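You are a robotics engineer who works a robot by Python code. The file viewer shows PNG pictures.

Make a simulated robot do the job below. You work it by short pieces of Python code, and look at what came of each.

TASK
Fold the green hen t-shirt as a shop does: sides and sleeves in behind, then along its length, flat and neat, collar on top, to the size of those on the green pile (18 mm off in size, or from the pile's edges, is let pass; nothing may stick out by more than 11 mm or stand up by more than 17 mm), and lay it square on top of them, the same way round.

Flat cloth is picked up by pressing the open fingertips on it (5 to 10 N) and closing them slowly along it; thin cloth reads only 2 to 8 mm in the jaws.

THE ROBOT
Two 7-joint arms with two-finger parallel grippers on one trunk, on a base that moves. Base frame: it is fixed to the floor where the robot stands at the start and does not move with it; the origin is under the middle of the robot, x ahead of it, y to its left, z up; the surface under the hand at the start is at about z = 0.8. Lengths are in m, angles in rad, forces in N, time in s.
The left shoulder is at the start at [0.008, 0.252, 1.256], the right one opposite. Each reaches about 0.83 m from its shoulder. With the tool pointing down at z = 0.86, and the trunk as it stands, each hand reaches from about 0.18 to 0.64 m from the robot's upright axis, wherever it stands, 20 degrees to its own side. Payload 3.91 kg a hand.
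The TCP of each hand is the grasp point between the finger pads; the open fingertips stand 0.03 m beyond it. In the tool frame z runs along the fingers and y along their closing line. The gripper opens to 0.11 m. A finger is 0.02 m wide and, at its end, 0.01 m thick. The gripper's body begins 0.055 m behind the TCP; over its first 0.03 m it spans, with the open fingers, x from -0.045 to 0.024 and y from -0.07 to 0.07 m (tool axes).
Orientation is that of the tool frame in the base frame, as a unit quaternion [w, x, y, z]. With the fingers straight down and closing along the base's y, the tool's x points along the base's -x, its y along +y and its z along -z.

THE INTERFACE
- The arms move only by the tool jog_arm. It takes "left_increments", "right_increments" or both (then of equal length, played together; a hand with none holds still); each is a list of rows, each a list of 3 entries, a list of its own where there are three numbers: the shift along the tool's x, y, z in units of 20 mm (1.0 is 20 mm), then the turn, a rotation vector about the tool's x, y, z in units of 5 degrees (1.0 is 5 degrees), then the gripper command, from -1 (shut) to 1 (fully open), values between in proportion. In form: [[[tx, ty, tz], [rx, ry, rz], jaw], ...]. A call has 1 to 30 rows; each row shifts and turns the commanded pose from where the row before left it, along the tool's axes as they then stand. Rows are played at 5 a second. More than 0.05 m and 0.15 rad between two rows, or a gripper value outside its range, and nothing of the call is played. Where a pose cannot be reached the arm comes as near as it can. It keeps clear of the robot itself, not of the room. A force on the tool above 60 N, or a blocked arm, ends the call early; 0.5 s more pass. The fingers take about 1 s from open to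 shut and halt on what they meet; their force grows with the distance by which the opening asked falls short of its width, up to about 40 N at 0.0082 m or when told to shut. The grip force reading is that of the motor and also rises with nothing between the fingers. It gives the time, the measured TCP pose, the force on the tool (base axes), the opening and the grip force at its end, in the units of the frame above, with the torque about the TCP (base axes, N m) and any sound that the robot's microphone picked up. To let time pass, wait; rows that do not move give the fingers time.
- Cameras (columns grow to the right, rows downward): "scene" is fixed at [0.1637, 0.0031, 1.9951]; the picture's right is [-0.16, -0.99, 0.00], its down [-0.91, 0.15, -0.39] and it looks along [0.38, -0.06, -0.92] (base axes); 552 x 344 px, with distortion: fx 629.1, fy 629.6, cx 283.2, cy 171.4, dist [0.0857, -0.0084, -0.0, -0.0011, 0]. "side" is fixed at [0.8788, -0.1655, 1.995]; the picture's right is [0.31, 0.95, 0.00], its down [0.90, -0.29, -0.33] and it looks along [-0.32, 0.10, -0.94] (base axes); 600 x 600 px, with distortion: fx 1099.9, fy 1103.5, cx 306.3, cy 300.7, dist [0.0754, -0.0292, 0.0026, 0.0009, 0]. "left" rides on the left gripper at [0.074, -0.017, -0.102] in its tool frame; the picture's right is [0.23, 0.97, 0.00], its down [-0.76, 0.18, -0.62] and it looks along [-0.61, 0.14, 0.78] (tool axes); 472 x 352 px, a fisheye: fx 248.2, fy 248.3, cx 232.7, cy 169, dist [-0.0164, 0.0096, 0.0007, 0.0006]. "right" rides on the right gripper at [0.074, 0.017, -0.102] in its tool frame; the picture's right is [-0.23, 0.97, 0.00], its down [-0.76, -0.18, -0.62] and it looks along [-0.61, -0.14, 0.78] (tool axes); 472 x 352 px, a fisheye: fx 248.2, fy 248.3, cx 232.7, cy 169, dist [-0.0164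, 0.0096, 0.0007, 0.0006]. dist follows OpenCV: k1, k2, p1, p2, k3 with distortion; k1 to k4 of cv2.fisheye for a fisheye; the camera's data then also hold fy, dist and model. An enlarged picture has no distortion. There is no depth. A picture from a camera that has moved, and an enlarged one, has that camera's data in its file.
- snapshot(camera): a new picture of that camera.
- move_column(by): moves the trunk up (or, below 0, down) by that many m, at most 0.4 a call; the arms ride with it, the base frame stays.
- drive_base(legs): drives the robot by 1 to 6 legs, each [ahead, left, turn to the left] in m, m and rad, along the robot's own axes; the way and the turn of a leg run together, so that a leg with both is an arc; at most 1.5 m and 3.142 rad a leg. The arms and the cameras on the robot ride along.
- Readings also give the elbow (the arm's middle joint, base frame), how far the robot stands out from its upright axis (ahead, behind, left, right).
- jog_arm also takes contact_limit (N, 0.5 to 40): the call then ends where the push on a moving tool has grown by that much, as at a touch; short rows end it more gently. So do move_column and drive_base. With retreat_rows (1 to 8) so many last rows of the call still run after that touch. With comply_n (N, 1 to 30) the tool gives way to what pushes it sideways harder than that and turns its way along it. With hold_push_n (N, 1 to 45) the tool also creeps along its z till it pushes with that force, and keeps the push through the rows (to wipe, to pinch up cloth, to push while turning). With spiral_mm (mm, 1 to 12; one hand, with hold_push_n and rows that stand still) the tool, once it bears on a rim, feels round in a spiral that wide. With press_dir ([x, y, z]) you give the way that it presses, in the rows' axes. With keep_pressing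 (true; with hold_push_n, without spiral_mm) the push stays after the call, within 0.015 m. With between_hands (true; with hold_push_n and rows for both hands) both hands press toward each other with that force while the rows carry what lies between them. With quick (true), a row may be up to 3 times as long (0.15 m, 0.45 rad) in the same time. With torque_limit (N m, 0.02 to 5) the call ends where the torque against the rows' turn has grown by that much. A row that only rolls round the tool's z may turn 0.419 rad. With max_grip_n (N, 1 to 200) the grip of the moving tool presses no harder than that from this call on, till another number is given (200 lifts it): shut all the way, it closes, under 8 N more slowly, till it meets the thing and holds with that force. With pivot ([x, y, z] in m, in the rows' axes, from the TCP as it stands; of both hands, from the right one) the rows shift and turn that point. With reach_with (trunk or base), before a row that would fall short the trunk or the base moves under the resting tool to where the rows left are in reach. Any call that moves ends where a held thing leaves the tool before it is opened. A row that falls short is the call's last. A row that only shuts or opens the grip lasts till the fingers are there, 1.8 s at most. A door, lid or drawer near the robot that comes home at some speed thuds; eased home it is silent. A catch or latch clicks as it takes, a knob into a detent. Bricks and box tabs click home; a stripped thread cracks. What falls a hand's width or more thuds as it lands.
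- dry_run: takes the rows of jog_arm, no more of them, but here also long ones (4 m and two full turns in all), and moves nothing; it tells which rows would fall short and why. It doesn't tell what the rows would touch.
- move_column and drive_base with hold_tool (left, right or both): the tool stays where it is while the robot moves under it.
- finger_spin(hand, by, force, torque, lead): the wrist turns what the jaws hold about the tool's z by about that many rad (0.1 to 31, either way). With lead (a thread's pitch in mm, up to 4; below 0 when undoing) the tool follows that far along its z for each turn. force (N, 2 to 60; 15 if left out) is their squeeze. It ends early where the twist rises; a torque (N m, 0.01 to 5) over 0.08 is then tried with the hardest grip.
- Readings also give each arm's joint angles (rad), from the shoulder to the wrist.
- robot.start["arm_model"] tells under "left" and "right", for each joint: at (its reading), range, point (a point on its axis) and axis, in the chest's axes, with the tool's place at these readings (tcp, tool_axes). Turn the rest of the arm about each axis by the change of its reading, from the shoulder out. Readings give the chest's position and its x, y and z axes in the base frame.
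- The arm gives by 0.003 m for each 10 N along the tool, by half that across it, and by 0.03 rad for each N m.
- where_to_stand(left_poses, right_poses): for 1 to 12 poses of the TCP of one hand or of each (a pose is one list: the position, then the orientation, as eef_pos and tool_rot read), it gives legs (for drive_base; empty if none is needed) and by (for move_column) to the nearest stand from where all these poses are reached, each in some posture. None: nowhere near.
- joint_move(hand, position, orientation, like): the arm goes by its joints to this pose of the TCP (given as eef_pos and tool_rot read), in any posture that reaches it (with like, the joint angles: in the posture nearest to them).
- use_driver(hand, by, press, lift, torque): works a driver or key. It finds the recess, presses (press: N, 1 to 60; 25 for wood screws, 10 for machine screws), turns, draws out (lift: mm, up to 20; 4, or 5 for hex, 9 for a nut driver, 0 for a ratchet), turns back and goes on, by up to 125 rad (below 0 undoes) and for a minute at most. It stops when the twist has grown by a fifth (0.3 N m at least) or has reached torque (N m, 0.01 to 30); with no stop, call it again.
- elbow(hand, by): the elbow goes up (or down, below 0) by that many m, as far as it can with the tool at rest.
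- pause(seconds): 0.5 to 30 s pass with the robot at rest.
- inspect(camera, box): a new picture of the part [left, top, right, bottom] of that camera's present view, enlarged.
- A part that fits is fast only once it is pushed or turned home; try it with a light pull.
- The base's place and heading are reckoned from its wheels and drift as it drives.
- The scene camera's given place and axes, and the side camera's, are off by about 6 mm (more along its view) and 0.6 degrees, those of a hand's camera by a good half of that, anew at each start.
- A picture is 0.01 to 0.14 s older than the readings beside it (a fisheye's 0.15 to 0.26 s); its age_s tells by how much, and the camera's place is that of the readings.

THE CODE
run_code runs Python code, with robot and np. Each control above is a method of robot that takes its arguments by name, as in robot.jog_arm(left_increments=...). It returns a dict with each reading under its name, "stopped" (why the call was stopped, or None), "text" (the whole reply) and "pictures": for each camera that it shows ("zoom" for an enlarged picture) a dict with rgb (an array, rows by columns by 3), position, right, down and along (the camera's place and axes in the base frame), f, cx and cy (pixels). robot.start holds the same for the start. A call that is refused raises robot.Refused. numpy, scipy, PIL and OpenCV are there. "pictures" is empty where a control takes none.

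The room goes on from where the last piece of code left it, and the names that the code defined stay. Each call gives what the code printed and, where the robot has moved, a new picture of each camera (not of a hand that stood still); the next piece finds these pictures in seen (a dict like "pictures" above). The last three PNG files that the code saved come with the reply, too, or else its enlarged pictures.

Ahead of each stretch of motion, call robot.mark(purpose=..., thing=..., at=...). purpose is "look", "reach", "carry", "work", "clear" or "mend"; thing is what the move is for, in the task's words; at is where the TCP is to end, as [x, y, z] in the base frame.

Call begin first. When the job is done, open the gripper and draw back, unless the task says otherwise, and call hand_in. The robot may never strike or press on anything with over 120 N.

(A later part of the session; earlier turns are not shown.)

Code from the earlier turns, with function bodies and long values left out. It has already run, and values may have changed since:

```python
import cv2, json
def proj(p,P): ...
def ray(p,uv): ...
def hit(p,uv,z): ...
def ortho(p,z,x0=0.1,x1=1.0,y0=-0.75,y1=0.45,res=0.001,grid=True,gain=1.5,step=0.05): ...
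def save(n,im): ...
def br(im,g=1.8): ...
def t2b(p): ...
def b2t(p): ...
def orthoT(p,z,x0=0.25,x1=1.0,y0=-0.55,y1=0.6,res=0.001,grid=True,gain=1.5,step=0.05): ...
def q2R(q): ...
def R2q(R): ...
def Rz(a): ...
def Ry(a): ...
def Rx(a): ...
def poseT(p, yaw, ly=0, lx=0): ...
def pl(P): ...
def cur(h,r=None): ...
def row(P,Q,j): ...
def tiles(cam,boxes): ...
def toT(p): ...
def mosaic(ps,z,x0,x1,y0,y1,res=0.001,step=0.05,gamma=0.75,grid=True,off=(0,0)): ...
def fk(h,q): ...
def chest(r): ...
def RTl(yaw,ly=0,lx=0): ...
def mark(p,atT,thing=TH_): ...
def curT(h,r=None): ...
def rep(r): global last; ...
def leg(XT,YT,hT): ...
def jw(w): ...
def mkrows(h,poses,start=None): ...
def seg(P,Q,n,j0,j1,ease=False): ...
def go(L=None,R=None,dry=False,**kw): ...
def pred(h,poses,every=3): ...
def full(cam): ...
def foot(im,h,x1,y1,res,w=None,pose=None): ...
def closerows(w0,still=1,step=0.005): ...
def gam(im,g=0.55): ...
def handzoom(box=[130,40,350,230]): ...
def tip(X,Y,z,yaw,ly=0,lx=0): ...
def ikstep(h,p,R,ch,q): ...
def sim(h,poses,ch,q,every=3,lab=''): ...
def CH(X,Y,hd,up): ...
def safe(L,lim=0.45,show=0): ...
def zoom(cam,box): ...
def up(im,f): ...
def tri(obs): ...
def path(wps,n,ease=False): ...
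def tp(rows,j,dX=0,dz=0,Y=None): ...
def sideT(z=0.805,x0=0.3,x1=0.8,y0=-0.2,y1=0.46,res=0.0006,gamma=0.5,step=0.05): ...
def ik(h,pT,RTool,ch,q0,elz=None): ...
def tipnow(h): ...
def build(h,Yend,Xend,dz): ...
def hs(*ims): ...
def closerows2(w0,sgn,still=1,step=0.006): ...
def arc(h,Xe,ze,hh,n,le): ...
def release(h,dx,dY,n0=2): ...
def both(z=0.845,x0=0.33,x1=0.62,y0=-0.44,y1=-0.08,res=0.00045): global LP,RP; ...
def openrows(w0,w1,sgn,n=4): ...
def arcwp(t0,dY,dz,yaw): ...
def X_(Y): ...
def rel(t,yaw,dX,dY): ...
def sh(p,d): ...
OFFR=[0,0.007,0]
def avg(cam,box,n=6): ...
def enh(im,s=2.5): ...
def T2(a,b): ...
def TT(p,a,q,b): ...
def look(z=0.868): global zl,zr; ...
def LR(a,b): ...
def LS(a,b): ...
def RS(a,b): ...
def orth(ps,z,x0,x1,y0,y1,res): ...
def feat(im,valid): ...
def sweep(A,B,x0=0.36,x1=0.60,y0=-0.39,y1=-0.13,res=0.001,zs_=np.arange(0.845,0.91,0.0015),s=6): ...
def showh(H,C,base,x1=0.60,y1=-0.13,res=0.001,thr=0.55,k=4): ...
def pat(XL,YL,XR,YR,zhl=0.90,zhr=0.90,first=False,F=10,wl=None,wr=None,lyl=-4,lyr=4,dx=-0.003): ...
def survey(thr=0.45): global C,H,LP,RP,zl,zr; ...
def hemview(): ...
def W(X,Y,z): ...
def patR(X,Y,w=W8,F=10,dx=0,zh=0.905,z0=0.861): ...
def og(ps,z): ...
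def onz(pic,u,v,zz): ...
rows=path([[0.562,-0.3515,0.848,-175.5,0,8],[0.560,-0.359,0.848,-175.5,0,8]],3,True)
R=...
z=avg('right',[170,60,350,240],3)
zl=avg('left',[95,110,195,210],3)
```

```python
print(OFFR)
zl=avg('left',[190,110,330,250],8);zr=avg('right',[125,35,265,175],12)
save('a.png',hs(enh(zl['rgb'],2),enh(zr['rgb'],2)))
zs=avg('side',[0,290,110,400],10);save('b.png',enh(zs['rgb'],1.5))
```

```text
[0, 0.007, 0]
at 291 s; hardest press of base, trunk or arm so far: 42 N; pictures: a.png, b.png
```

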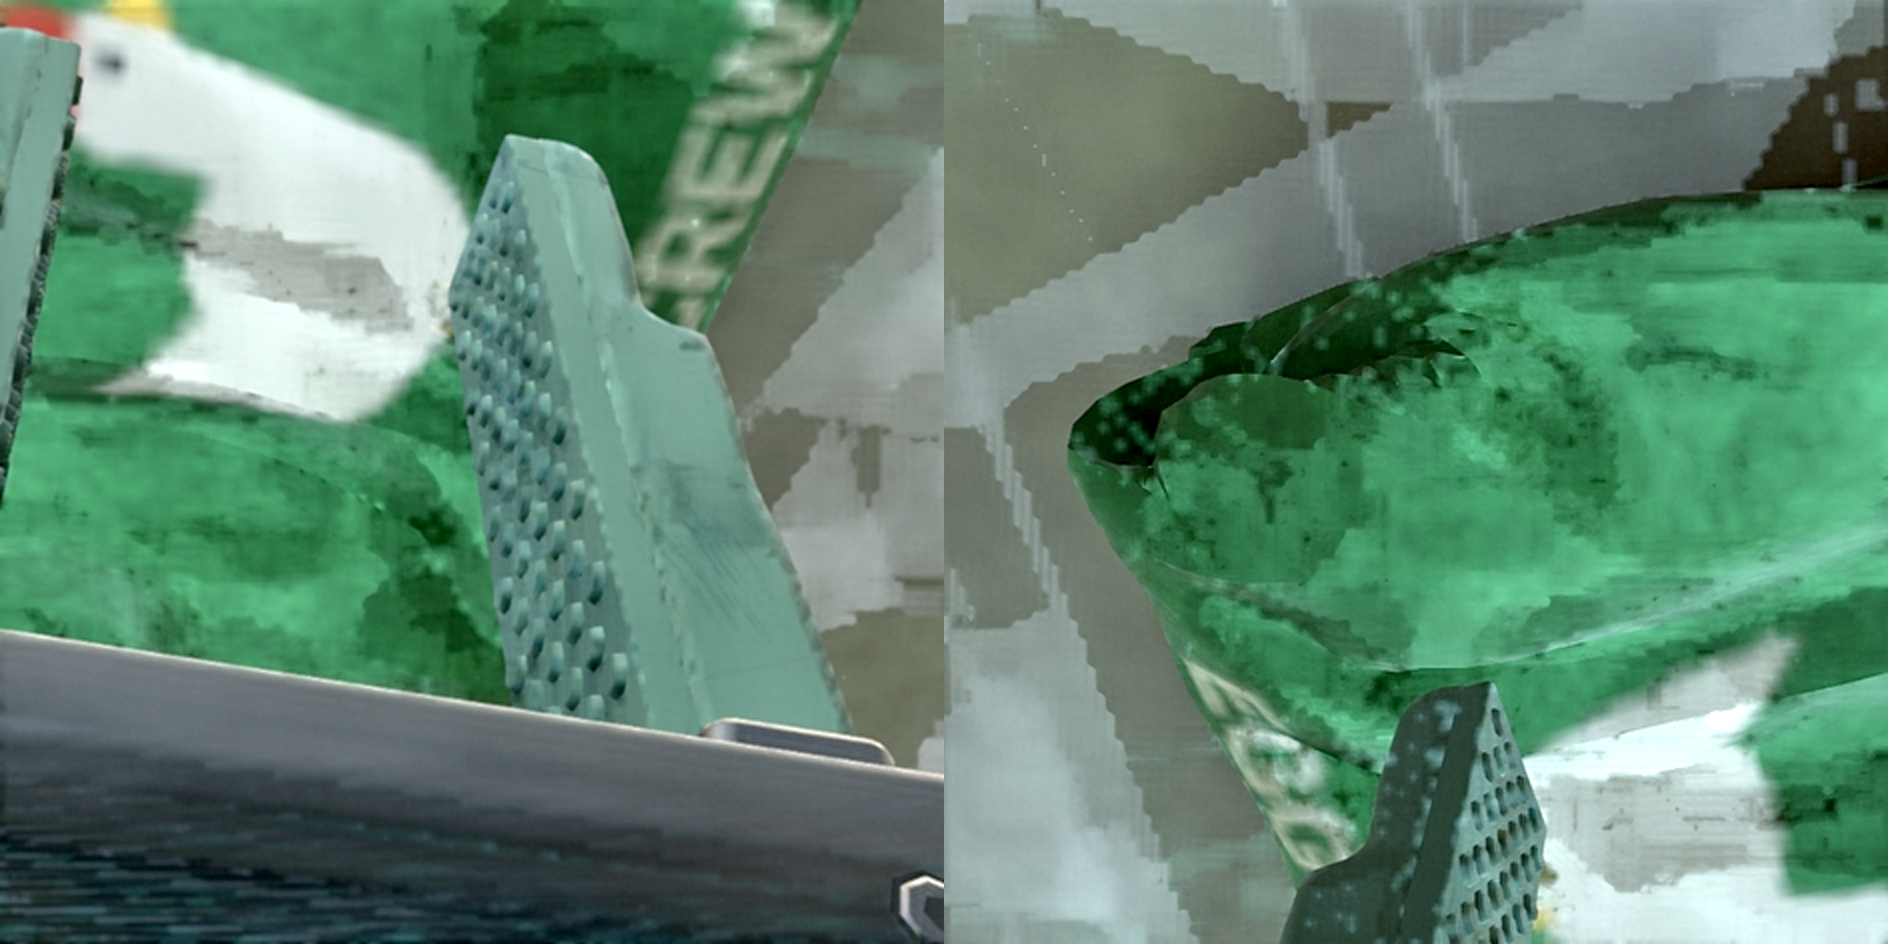

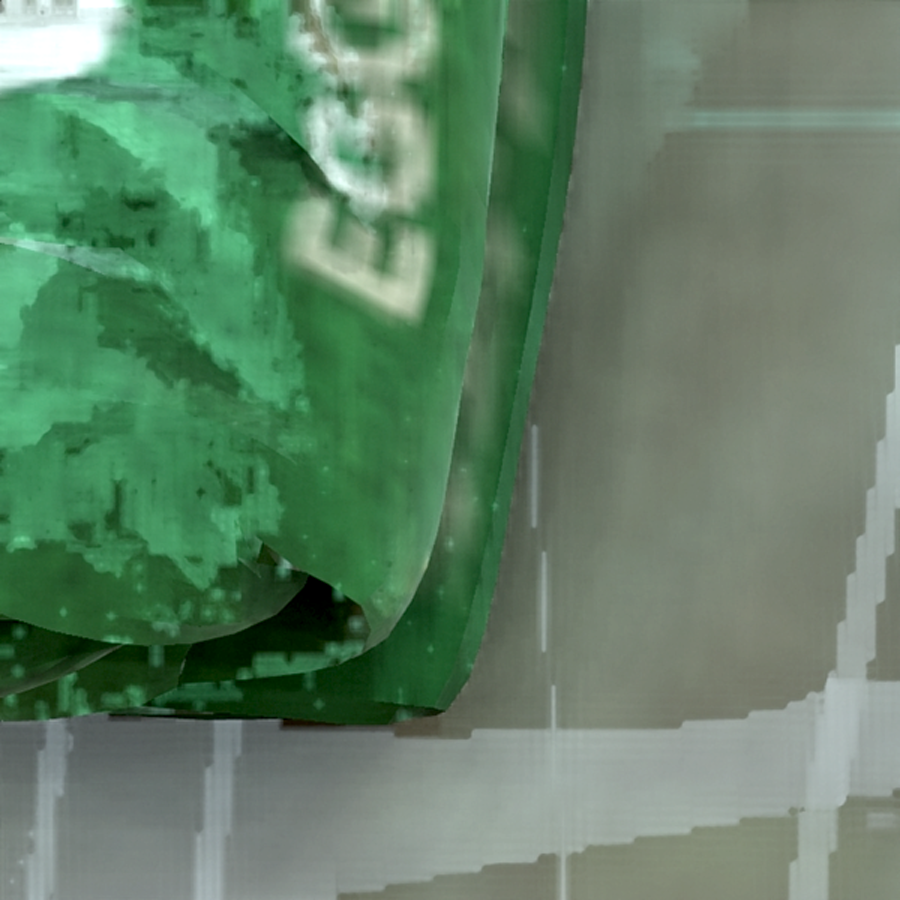

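```python
A=[avg('left',b,14) for b in ([185,150,275,240],[230,150,320,240],[140,140,230,230])]
B=[sh(avg('right',b,24),OFFR) for b in ([130,55,220,145],[185,45,275,135],[240,40,330,130])]
H2,C2=sweep(A,B,x0=0.49,x1=0.60,y0=-0.33,y1=-0.13,res=0.001,zs_=np.arange(0.85,0.90,0.001),s=5)
base,_=orth(B,0.878,0.49,0.60,-0.33,-0.13,0.001)
save('a.png',showh(H2,C2,base,thr=0.35,k=6))
ims=[]
for zz in (0.882,):
    a,_=orth(A,zz,0.49,0.60,-0.30,-0.13,0.0002);b,_=orth(B,zz,0.49,0.60,-0.30,-0.13,0.0002)
    def hp(a):
        g=a[...,1];l=cv2.GaussianBlur(g,(0,0),30);return np.clip(128+(cv2.GaussianBlur(g,(0,0),1.5)/np.maximum(l,1)-1)*600,0,255).astype(np.uint8)
    ims.append(np.hstack([hp(a),hp(b)]))
save('b.png',np.repeat(np.vstack(ims)[...,None],3,2))
```

```text
at 291 s; hardest press of base, trunk or arm so far: 42 N; pictures: a.png, b.png
```

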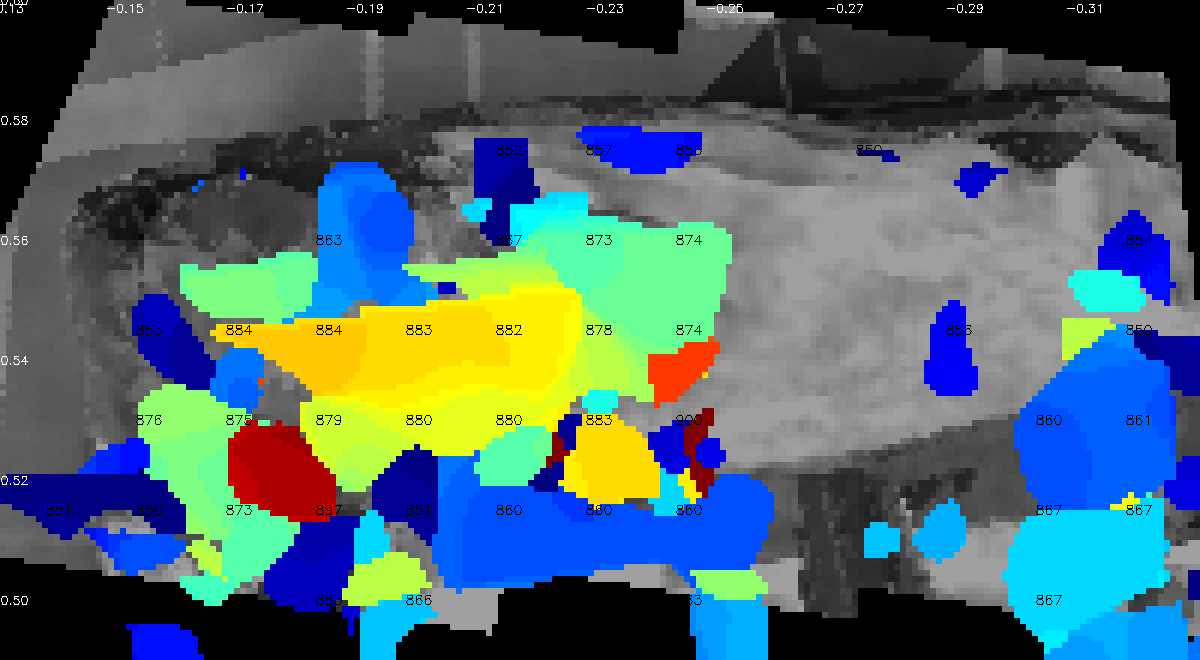

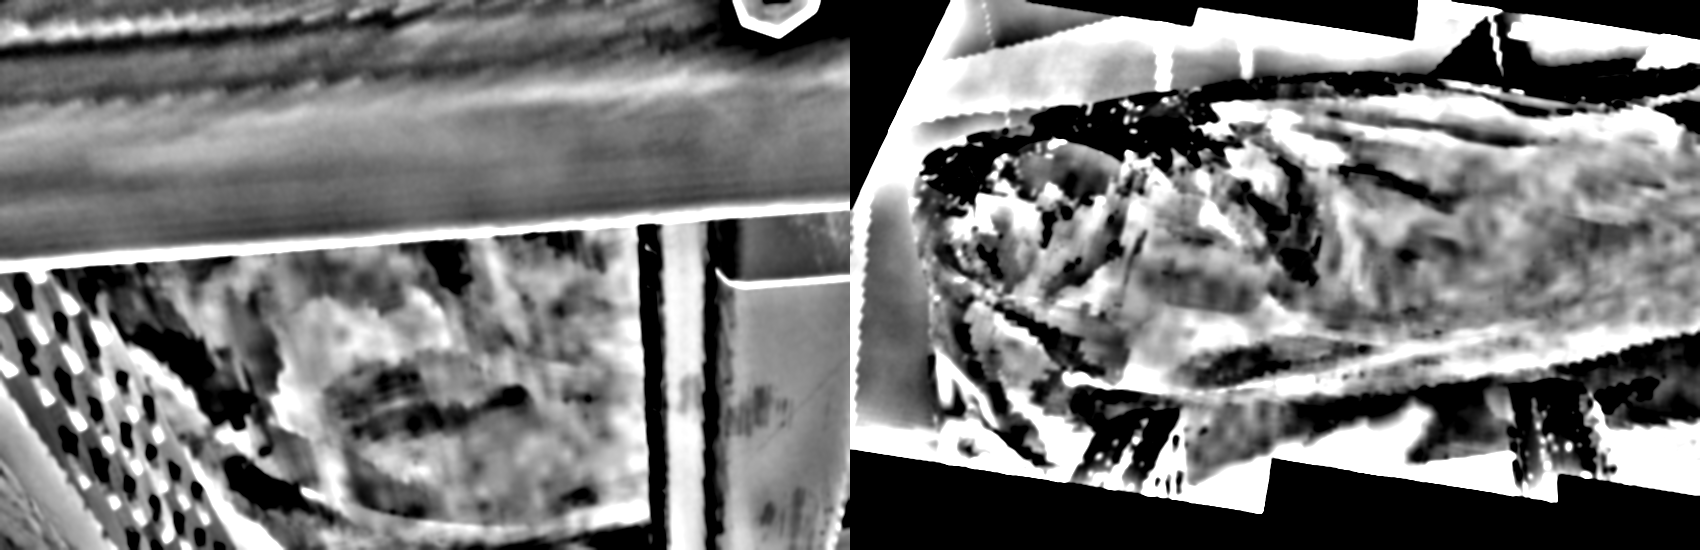

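```python
a=tipnow('left');b=tipnow('right');n=10
PL=path([[*a,4.5,0,0],[0.385,-0.21,1.005,4.5,0,0],[0.36,-0.10,1.04,4.5,0,0]],n,True)
PR=path([[*b,-175.5,0,0],[0.535,-0.28,1.005,-175.5,0,0],[0.50,-0.40,1.04,-175.5,0,0]],n,True)
js=np.minimum(1,np.linspace(jw(0.04),1.6,n+1)[1:])
L=[tp([p],float(j))[0] for p,j in zip(PL,js)];R=[tp([p],float(j))[0] for p,j in zip(PR,js)]
t=go(L,R,dry=True)
if t.startswith('every'):
    mark('clear',R[-1][0]);r=go(L,R)
    zl=avg('left',[0,0,330,260],3);zr=avg('right',[60,20,340,260],6)
    save('a.png',hs(enh(zl['rgb'],2),enh(zr['rgb'],2)))
    save('b.png',sideT(z=0.86,x0=0.32,x1=0.62,y0=-0.2,y1=0.0,res=0.0004,step=0.02))
```

```text
DRY: left hand would fall short: row 10 (row 10: joint 4 at its end (1 is at the shoulder); short by 0.012 m and 0.0 rad; no clear posture reaches the last pose from here; it does with the base 0.0 m ahead and 0.1 to the left; it does with the tool turned by [-0.122, 0.227, 0.0] rad about the base axes; with reach_with the robot looks for a place from which the rows are in reach)
at 291 s; hardest press of base, trunk or arm so far: 42 N; pictures: scene, side
```

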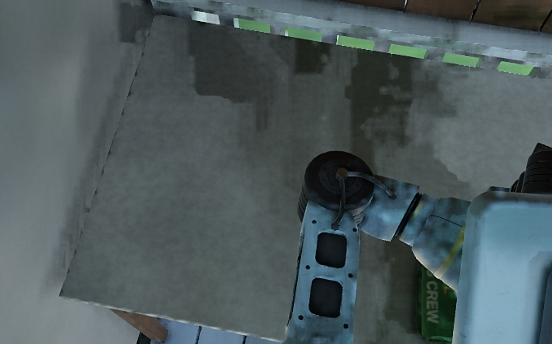

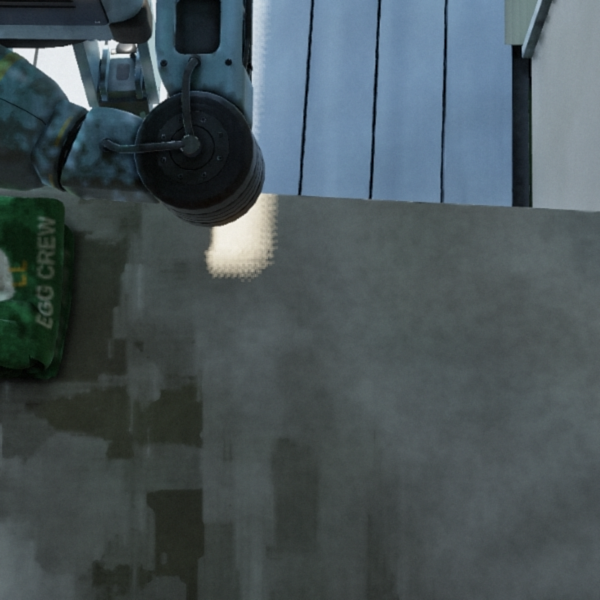

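```python
PL=path([[*a,4.5,0,0],[0.405,-0.21,1.0,4.5,0,0],[0.43,-0.08,1.03,4.5,0,0]],n,True)
L=[tp([p],float(j))[0] for p,j in zip(PL,js)]
t=go(L,R,dry=True)
if t.startswith('every'):
    mark('clear',R[-1][0]);r=go(L,R)
    zl=avg('left',[0,20,300,280],3);zr=avg('right',[40,40,320,280],6)
    save('a.png',hs(enh(zl['rgb'],2),enh(zr['rgb'],2)))
    save('b.png',sideT(z=0.86,x0=0.32,x1=0.62,y0=-0.2,y1=0.0,res=0.0004,step=0.02))
```

```text
DRY: every row is in reach
t 293.9 stopped None
left T [ 0.429 -0.079  1.06 ] z [ 0.001 -0.004 -1.   ] x [-1.   -0.07 -0.  ] F [ 0.6 -0.5 -0.1] w 0.1096 0.0 elb [0.409 0.229 1.227] q [ 1.6   0.7  -1.48  2.36  1.52 -1.64  1.68]
right T [ 0.5   -0.399  1.069] z [ 0.002 -0.002 -1.   ] x [1.   0.08 0.  ] F [ 0.2 -0.  -0.3] w 0.11 0.0 elb [ 0.422 -0.693  1.205] q [ 1.47  0.83 -1.28  2.22 -1.64  1.76  1.33]
base T [ 0.152 -0.23 ] 2.5 chest [ 0.139 -0.228  1.259] pitch 7.7 [0.44, 0.28, 0.51, 0.55]
at 294 s; hardest press of base, trunk or arm so far: 42 N; pictures: scene, right, left, side, a.png, b.png
```

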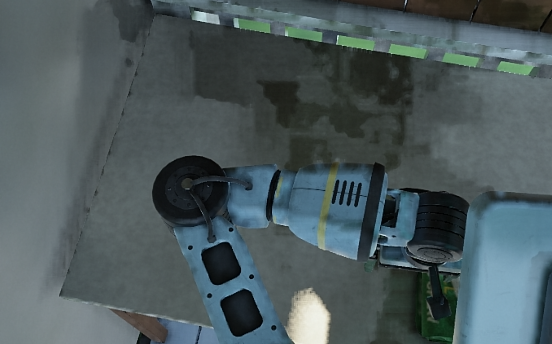

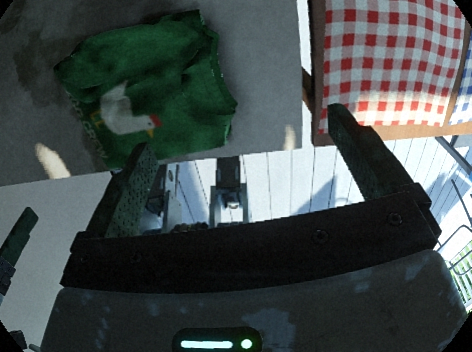

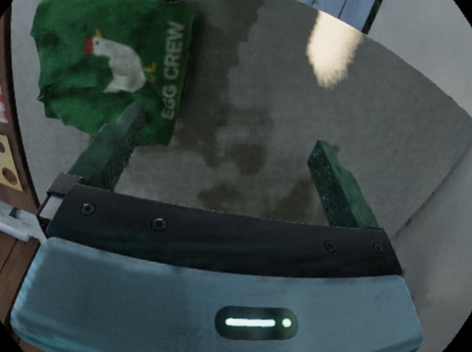

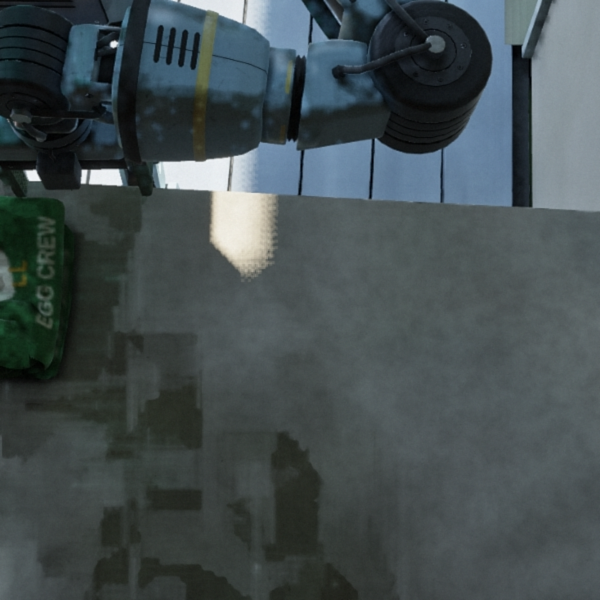

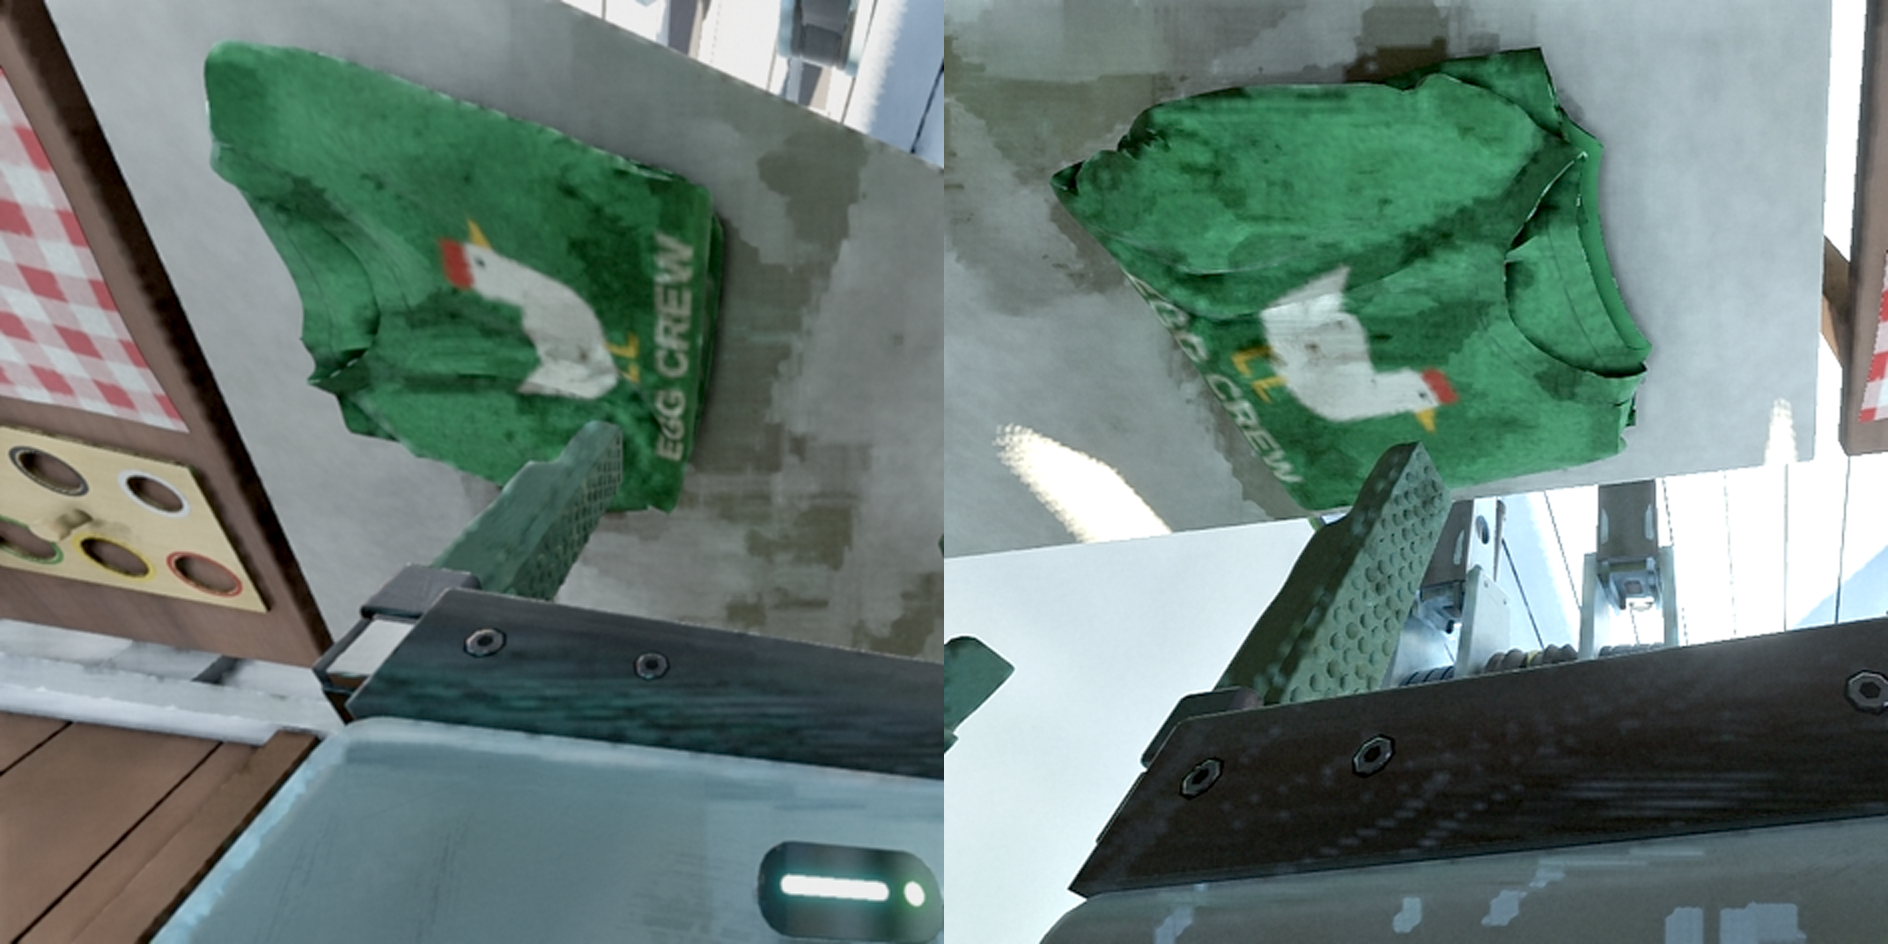

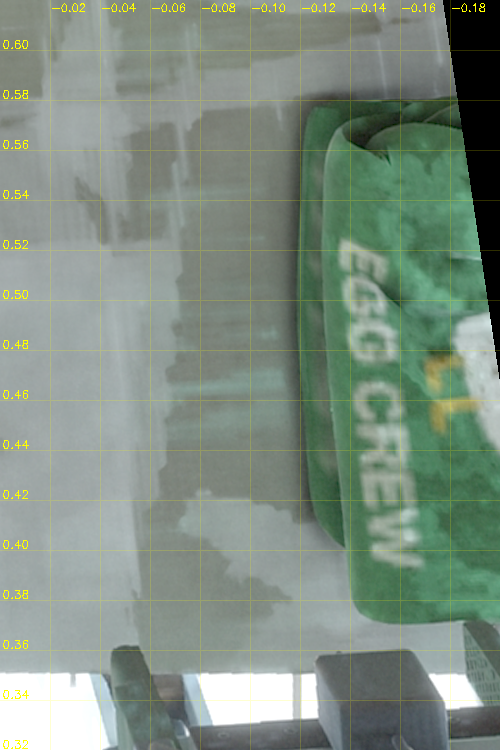

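```python
A=[avg('left',b,12) for b in ([30,0,130,100],[110,0,210,100],[30,60,130,160],[110,60,210,160])]
B=[sh(avg('right',b,20),OFFR) for b in ([45,20,155,130],[130,0,240,110],[70,80,180,190],[150,70,260,180])]
H3,C3=sweep(A,B);base,_=orth(B,0.872,0.36,0.60,-0.39,-0.13,0.001)
save('a.png',showh(H3,C3,base,thr=0.4))
S=[avg('side',[0,270,130,400],10)]
save('b.png',hs(enh(A[3]['rgb'],2),enh(B[0]['rgb'],2)))
```

```text
at 294 s; hardest press of base, trunk or arm so far: 42 N; pictures: a.png, b.png
```

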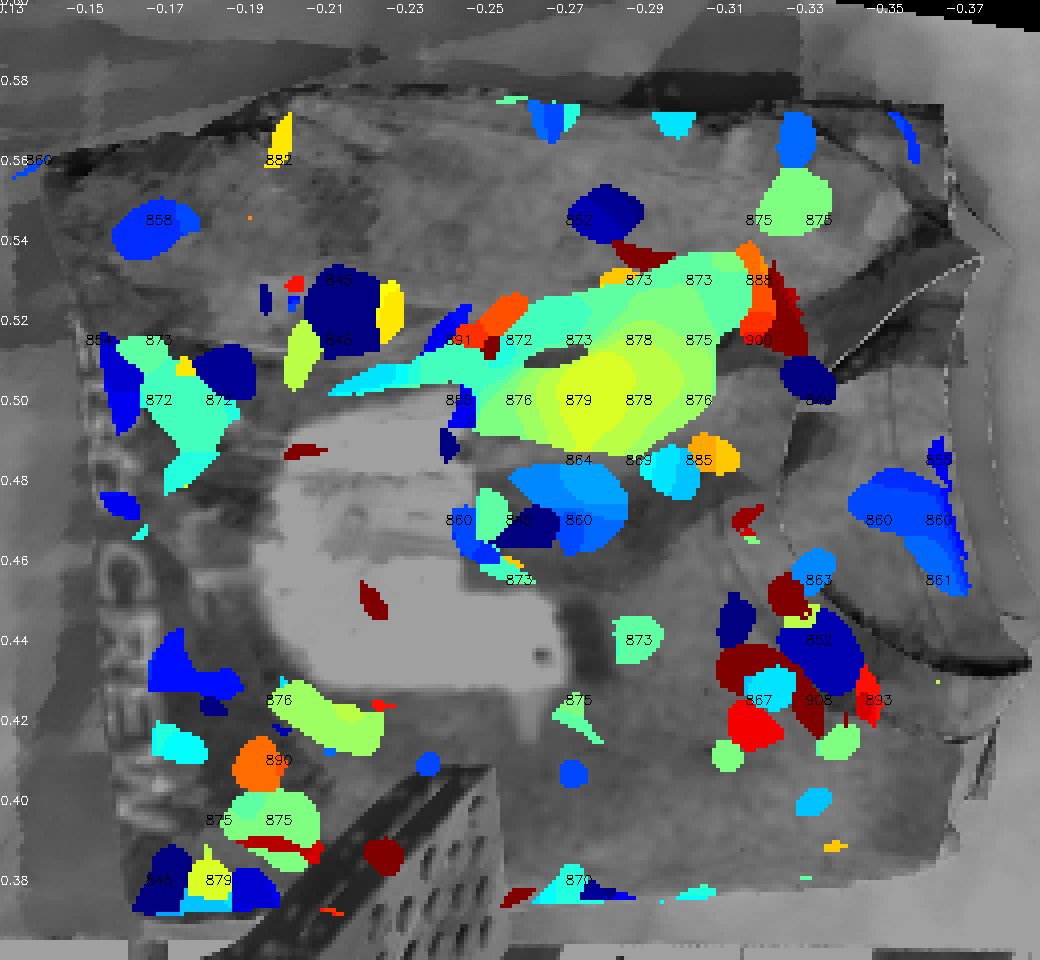

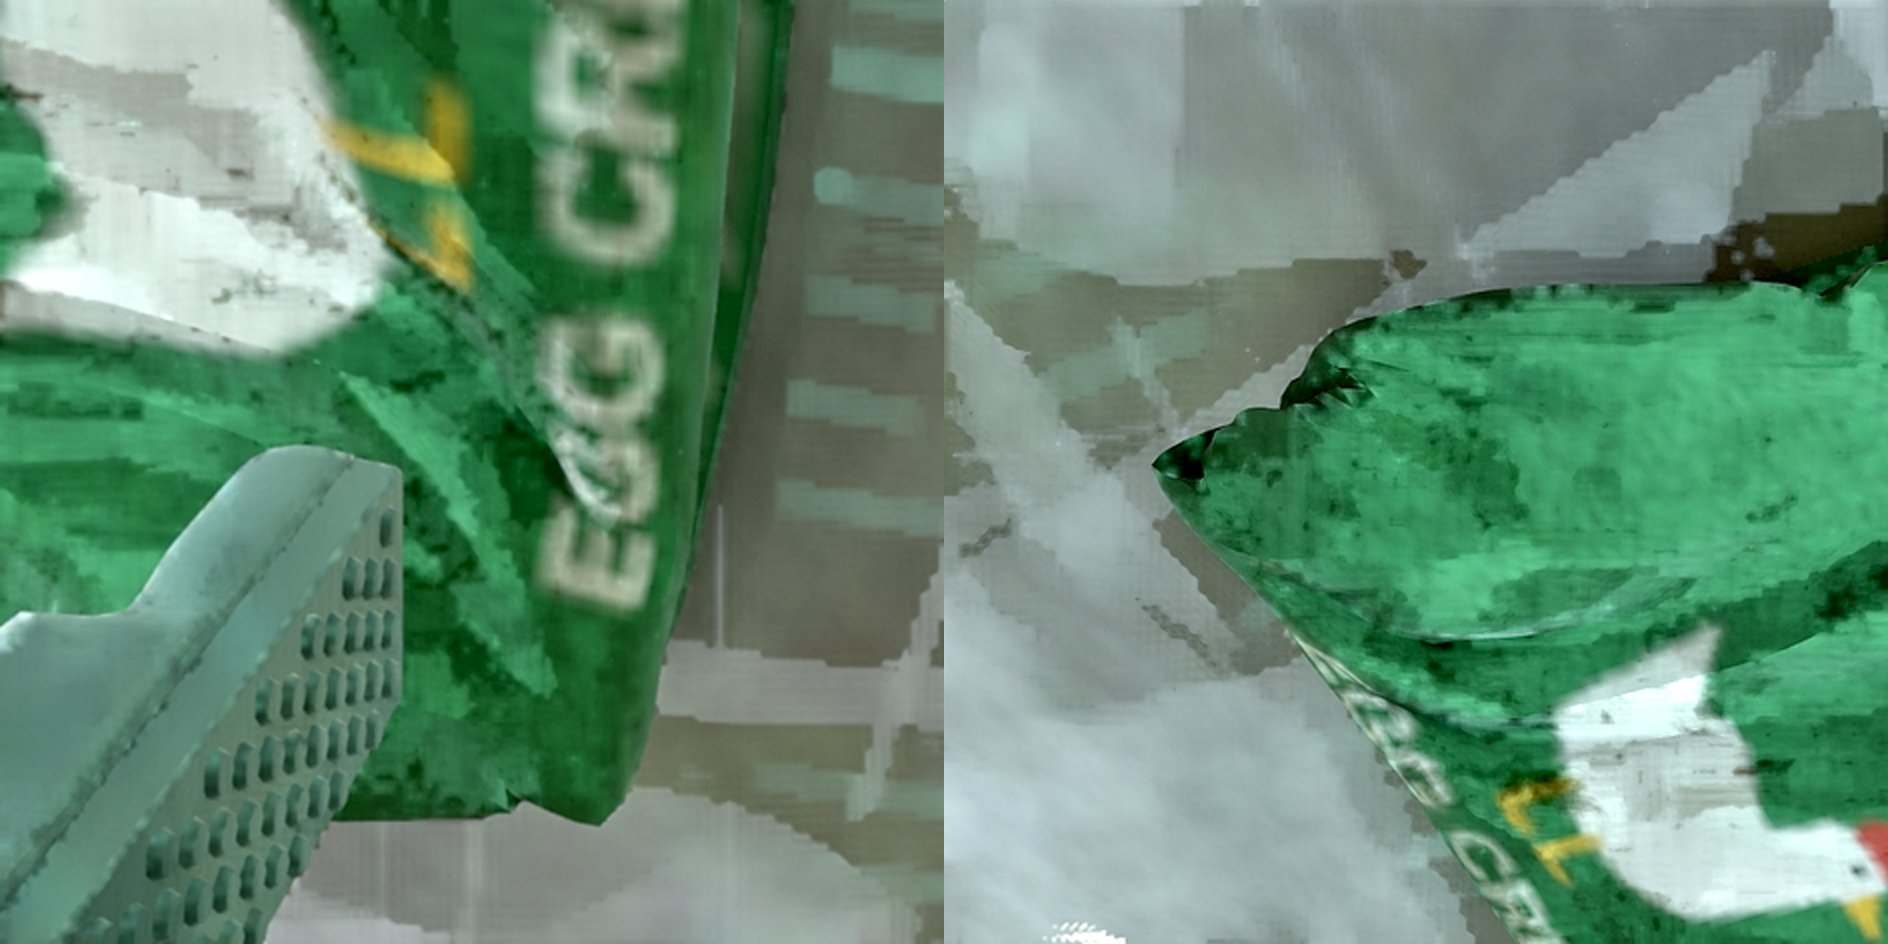

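Request:
hand_in()

```text
Handed in.
```

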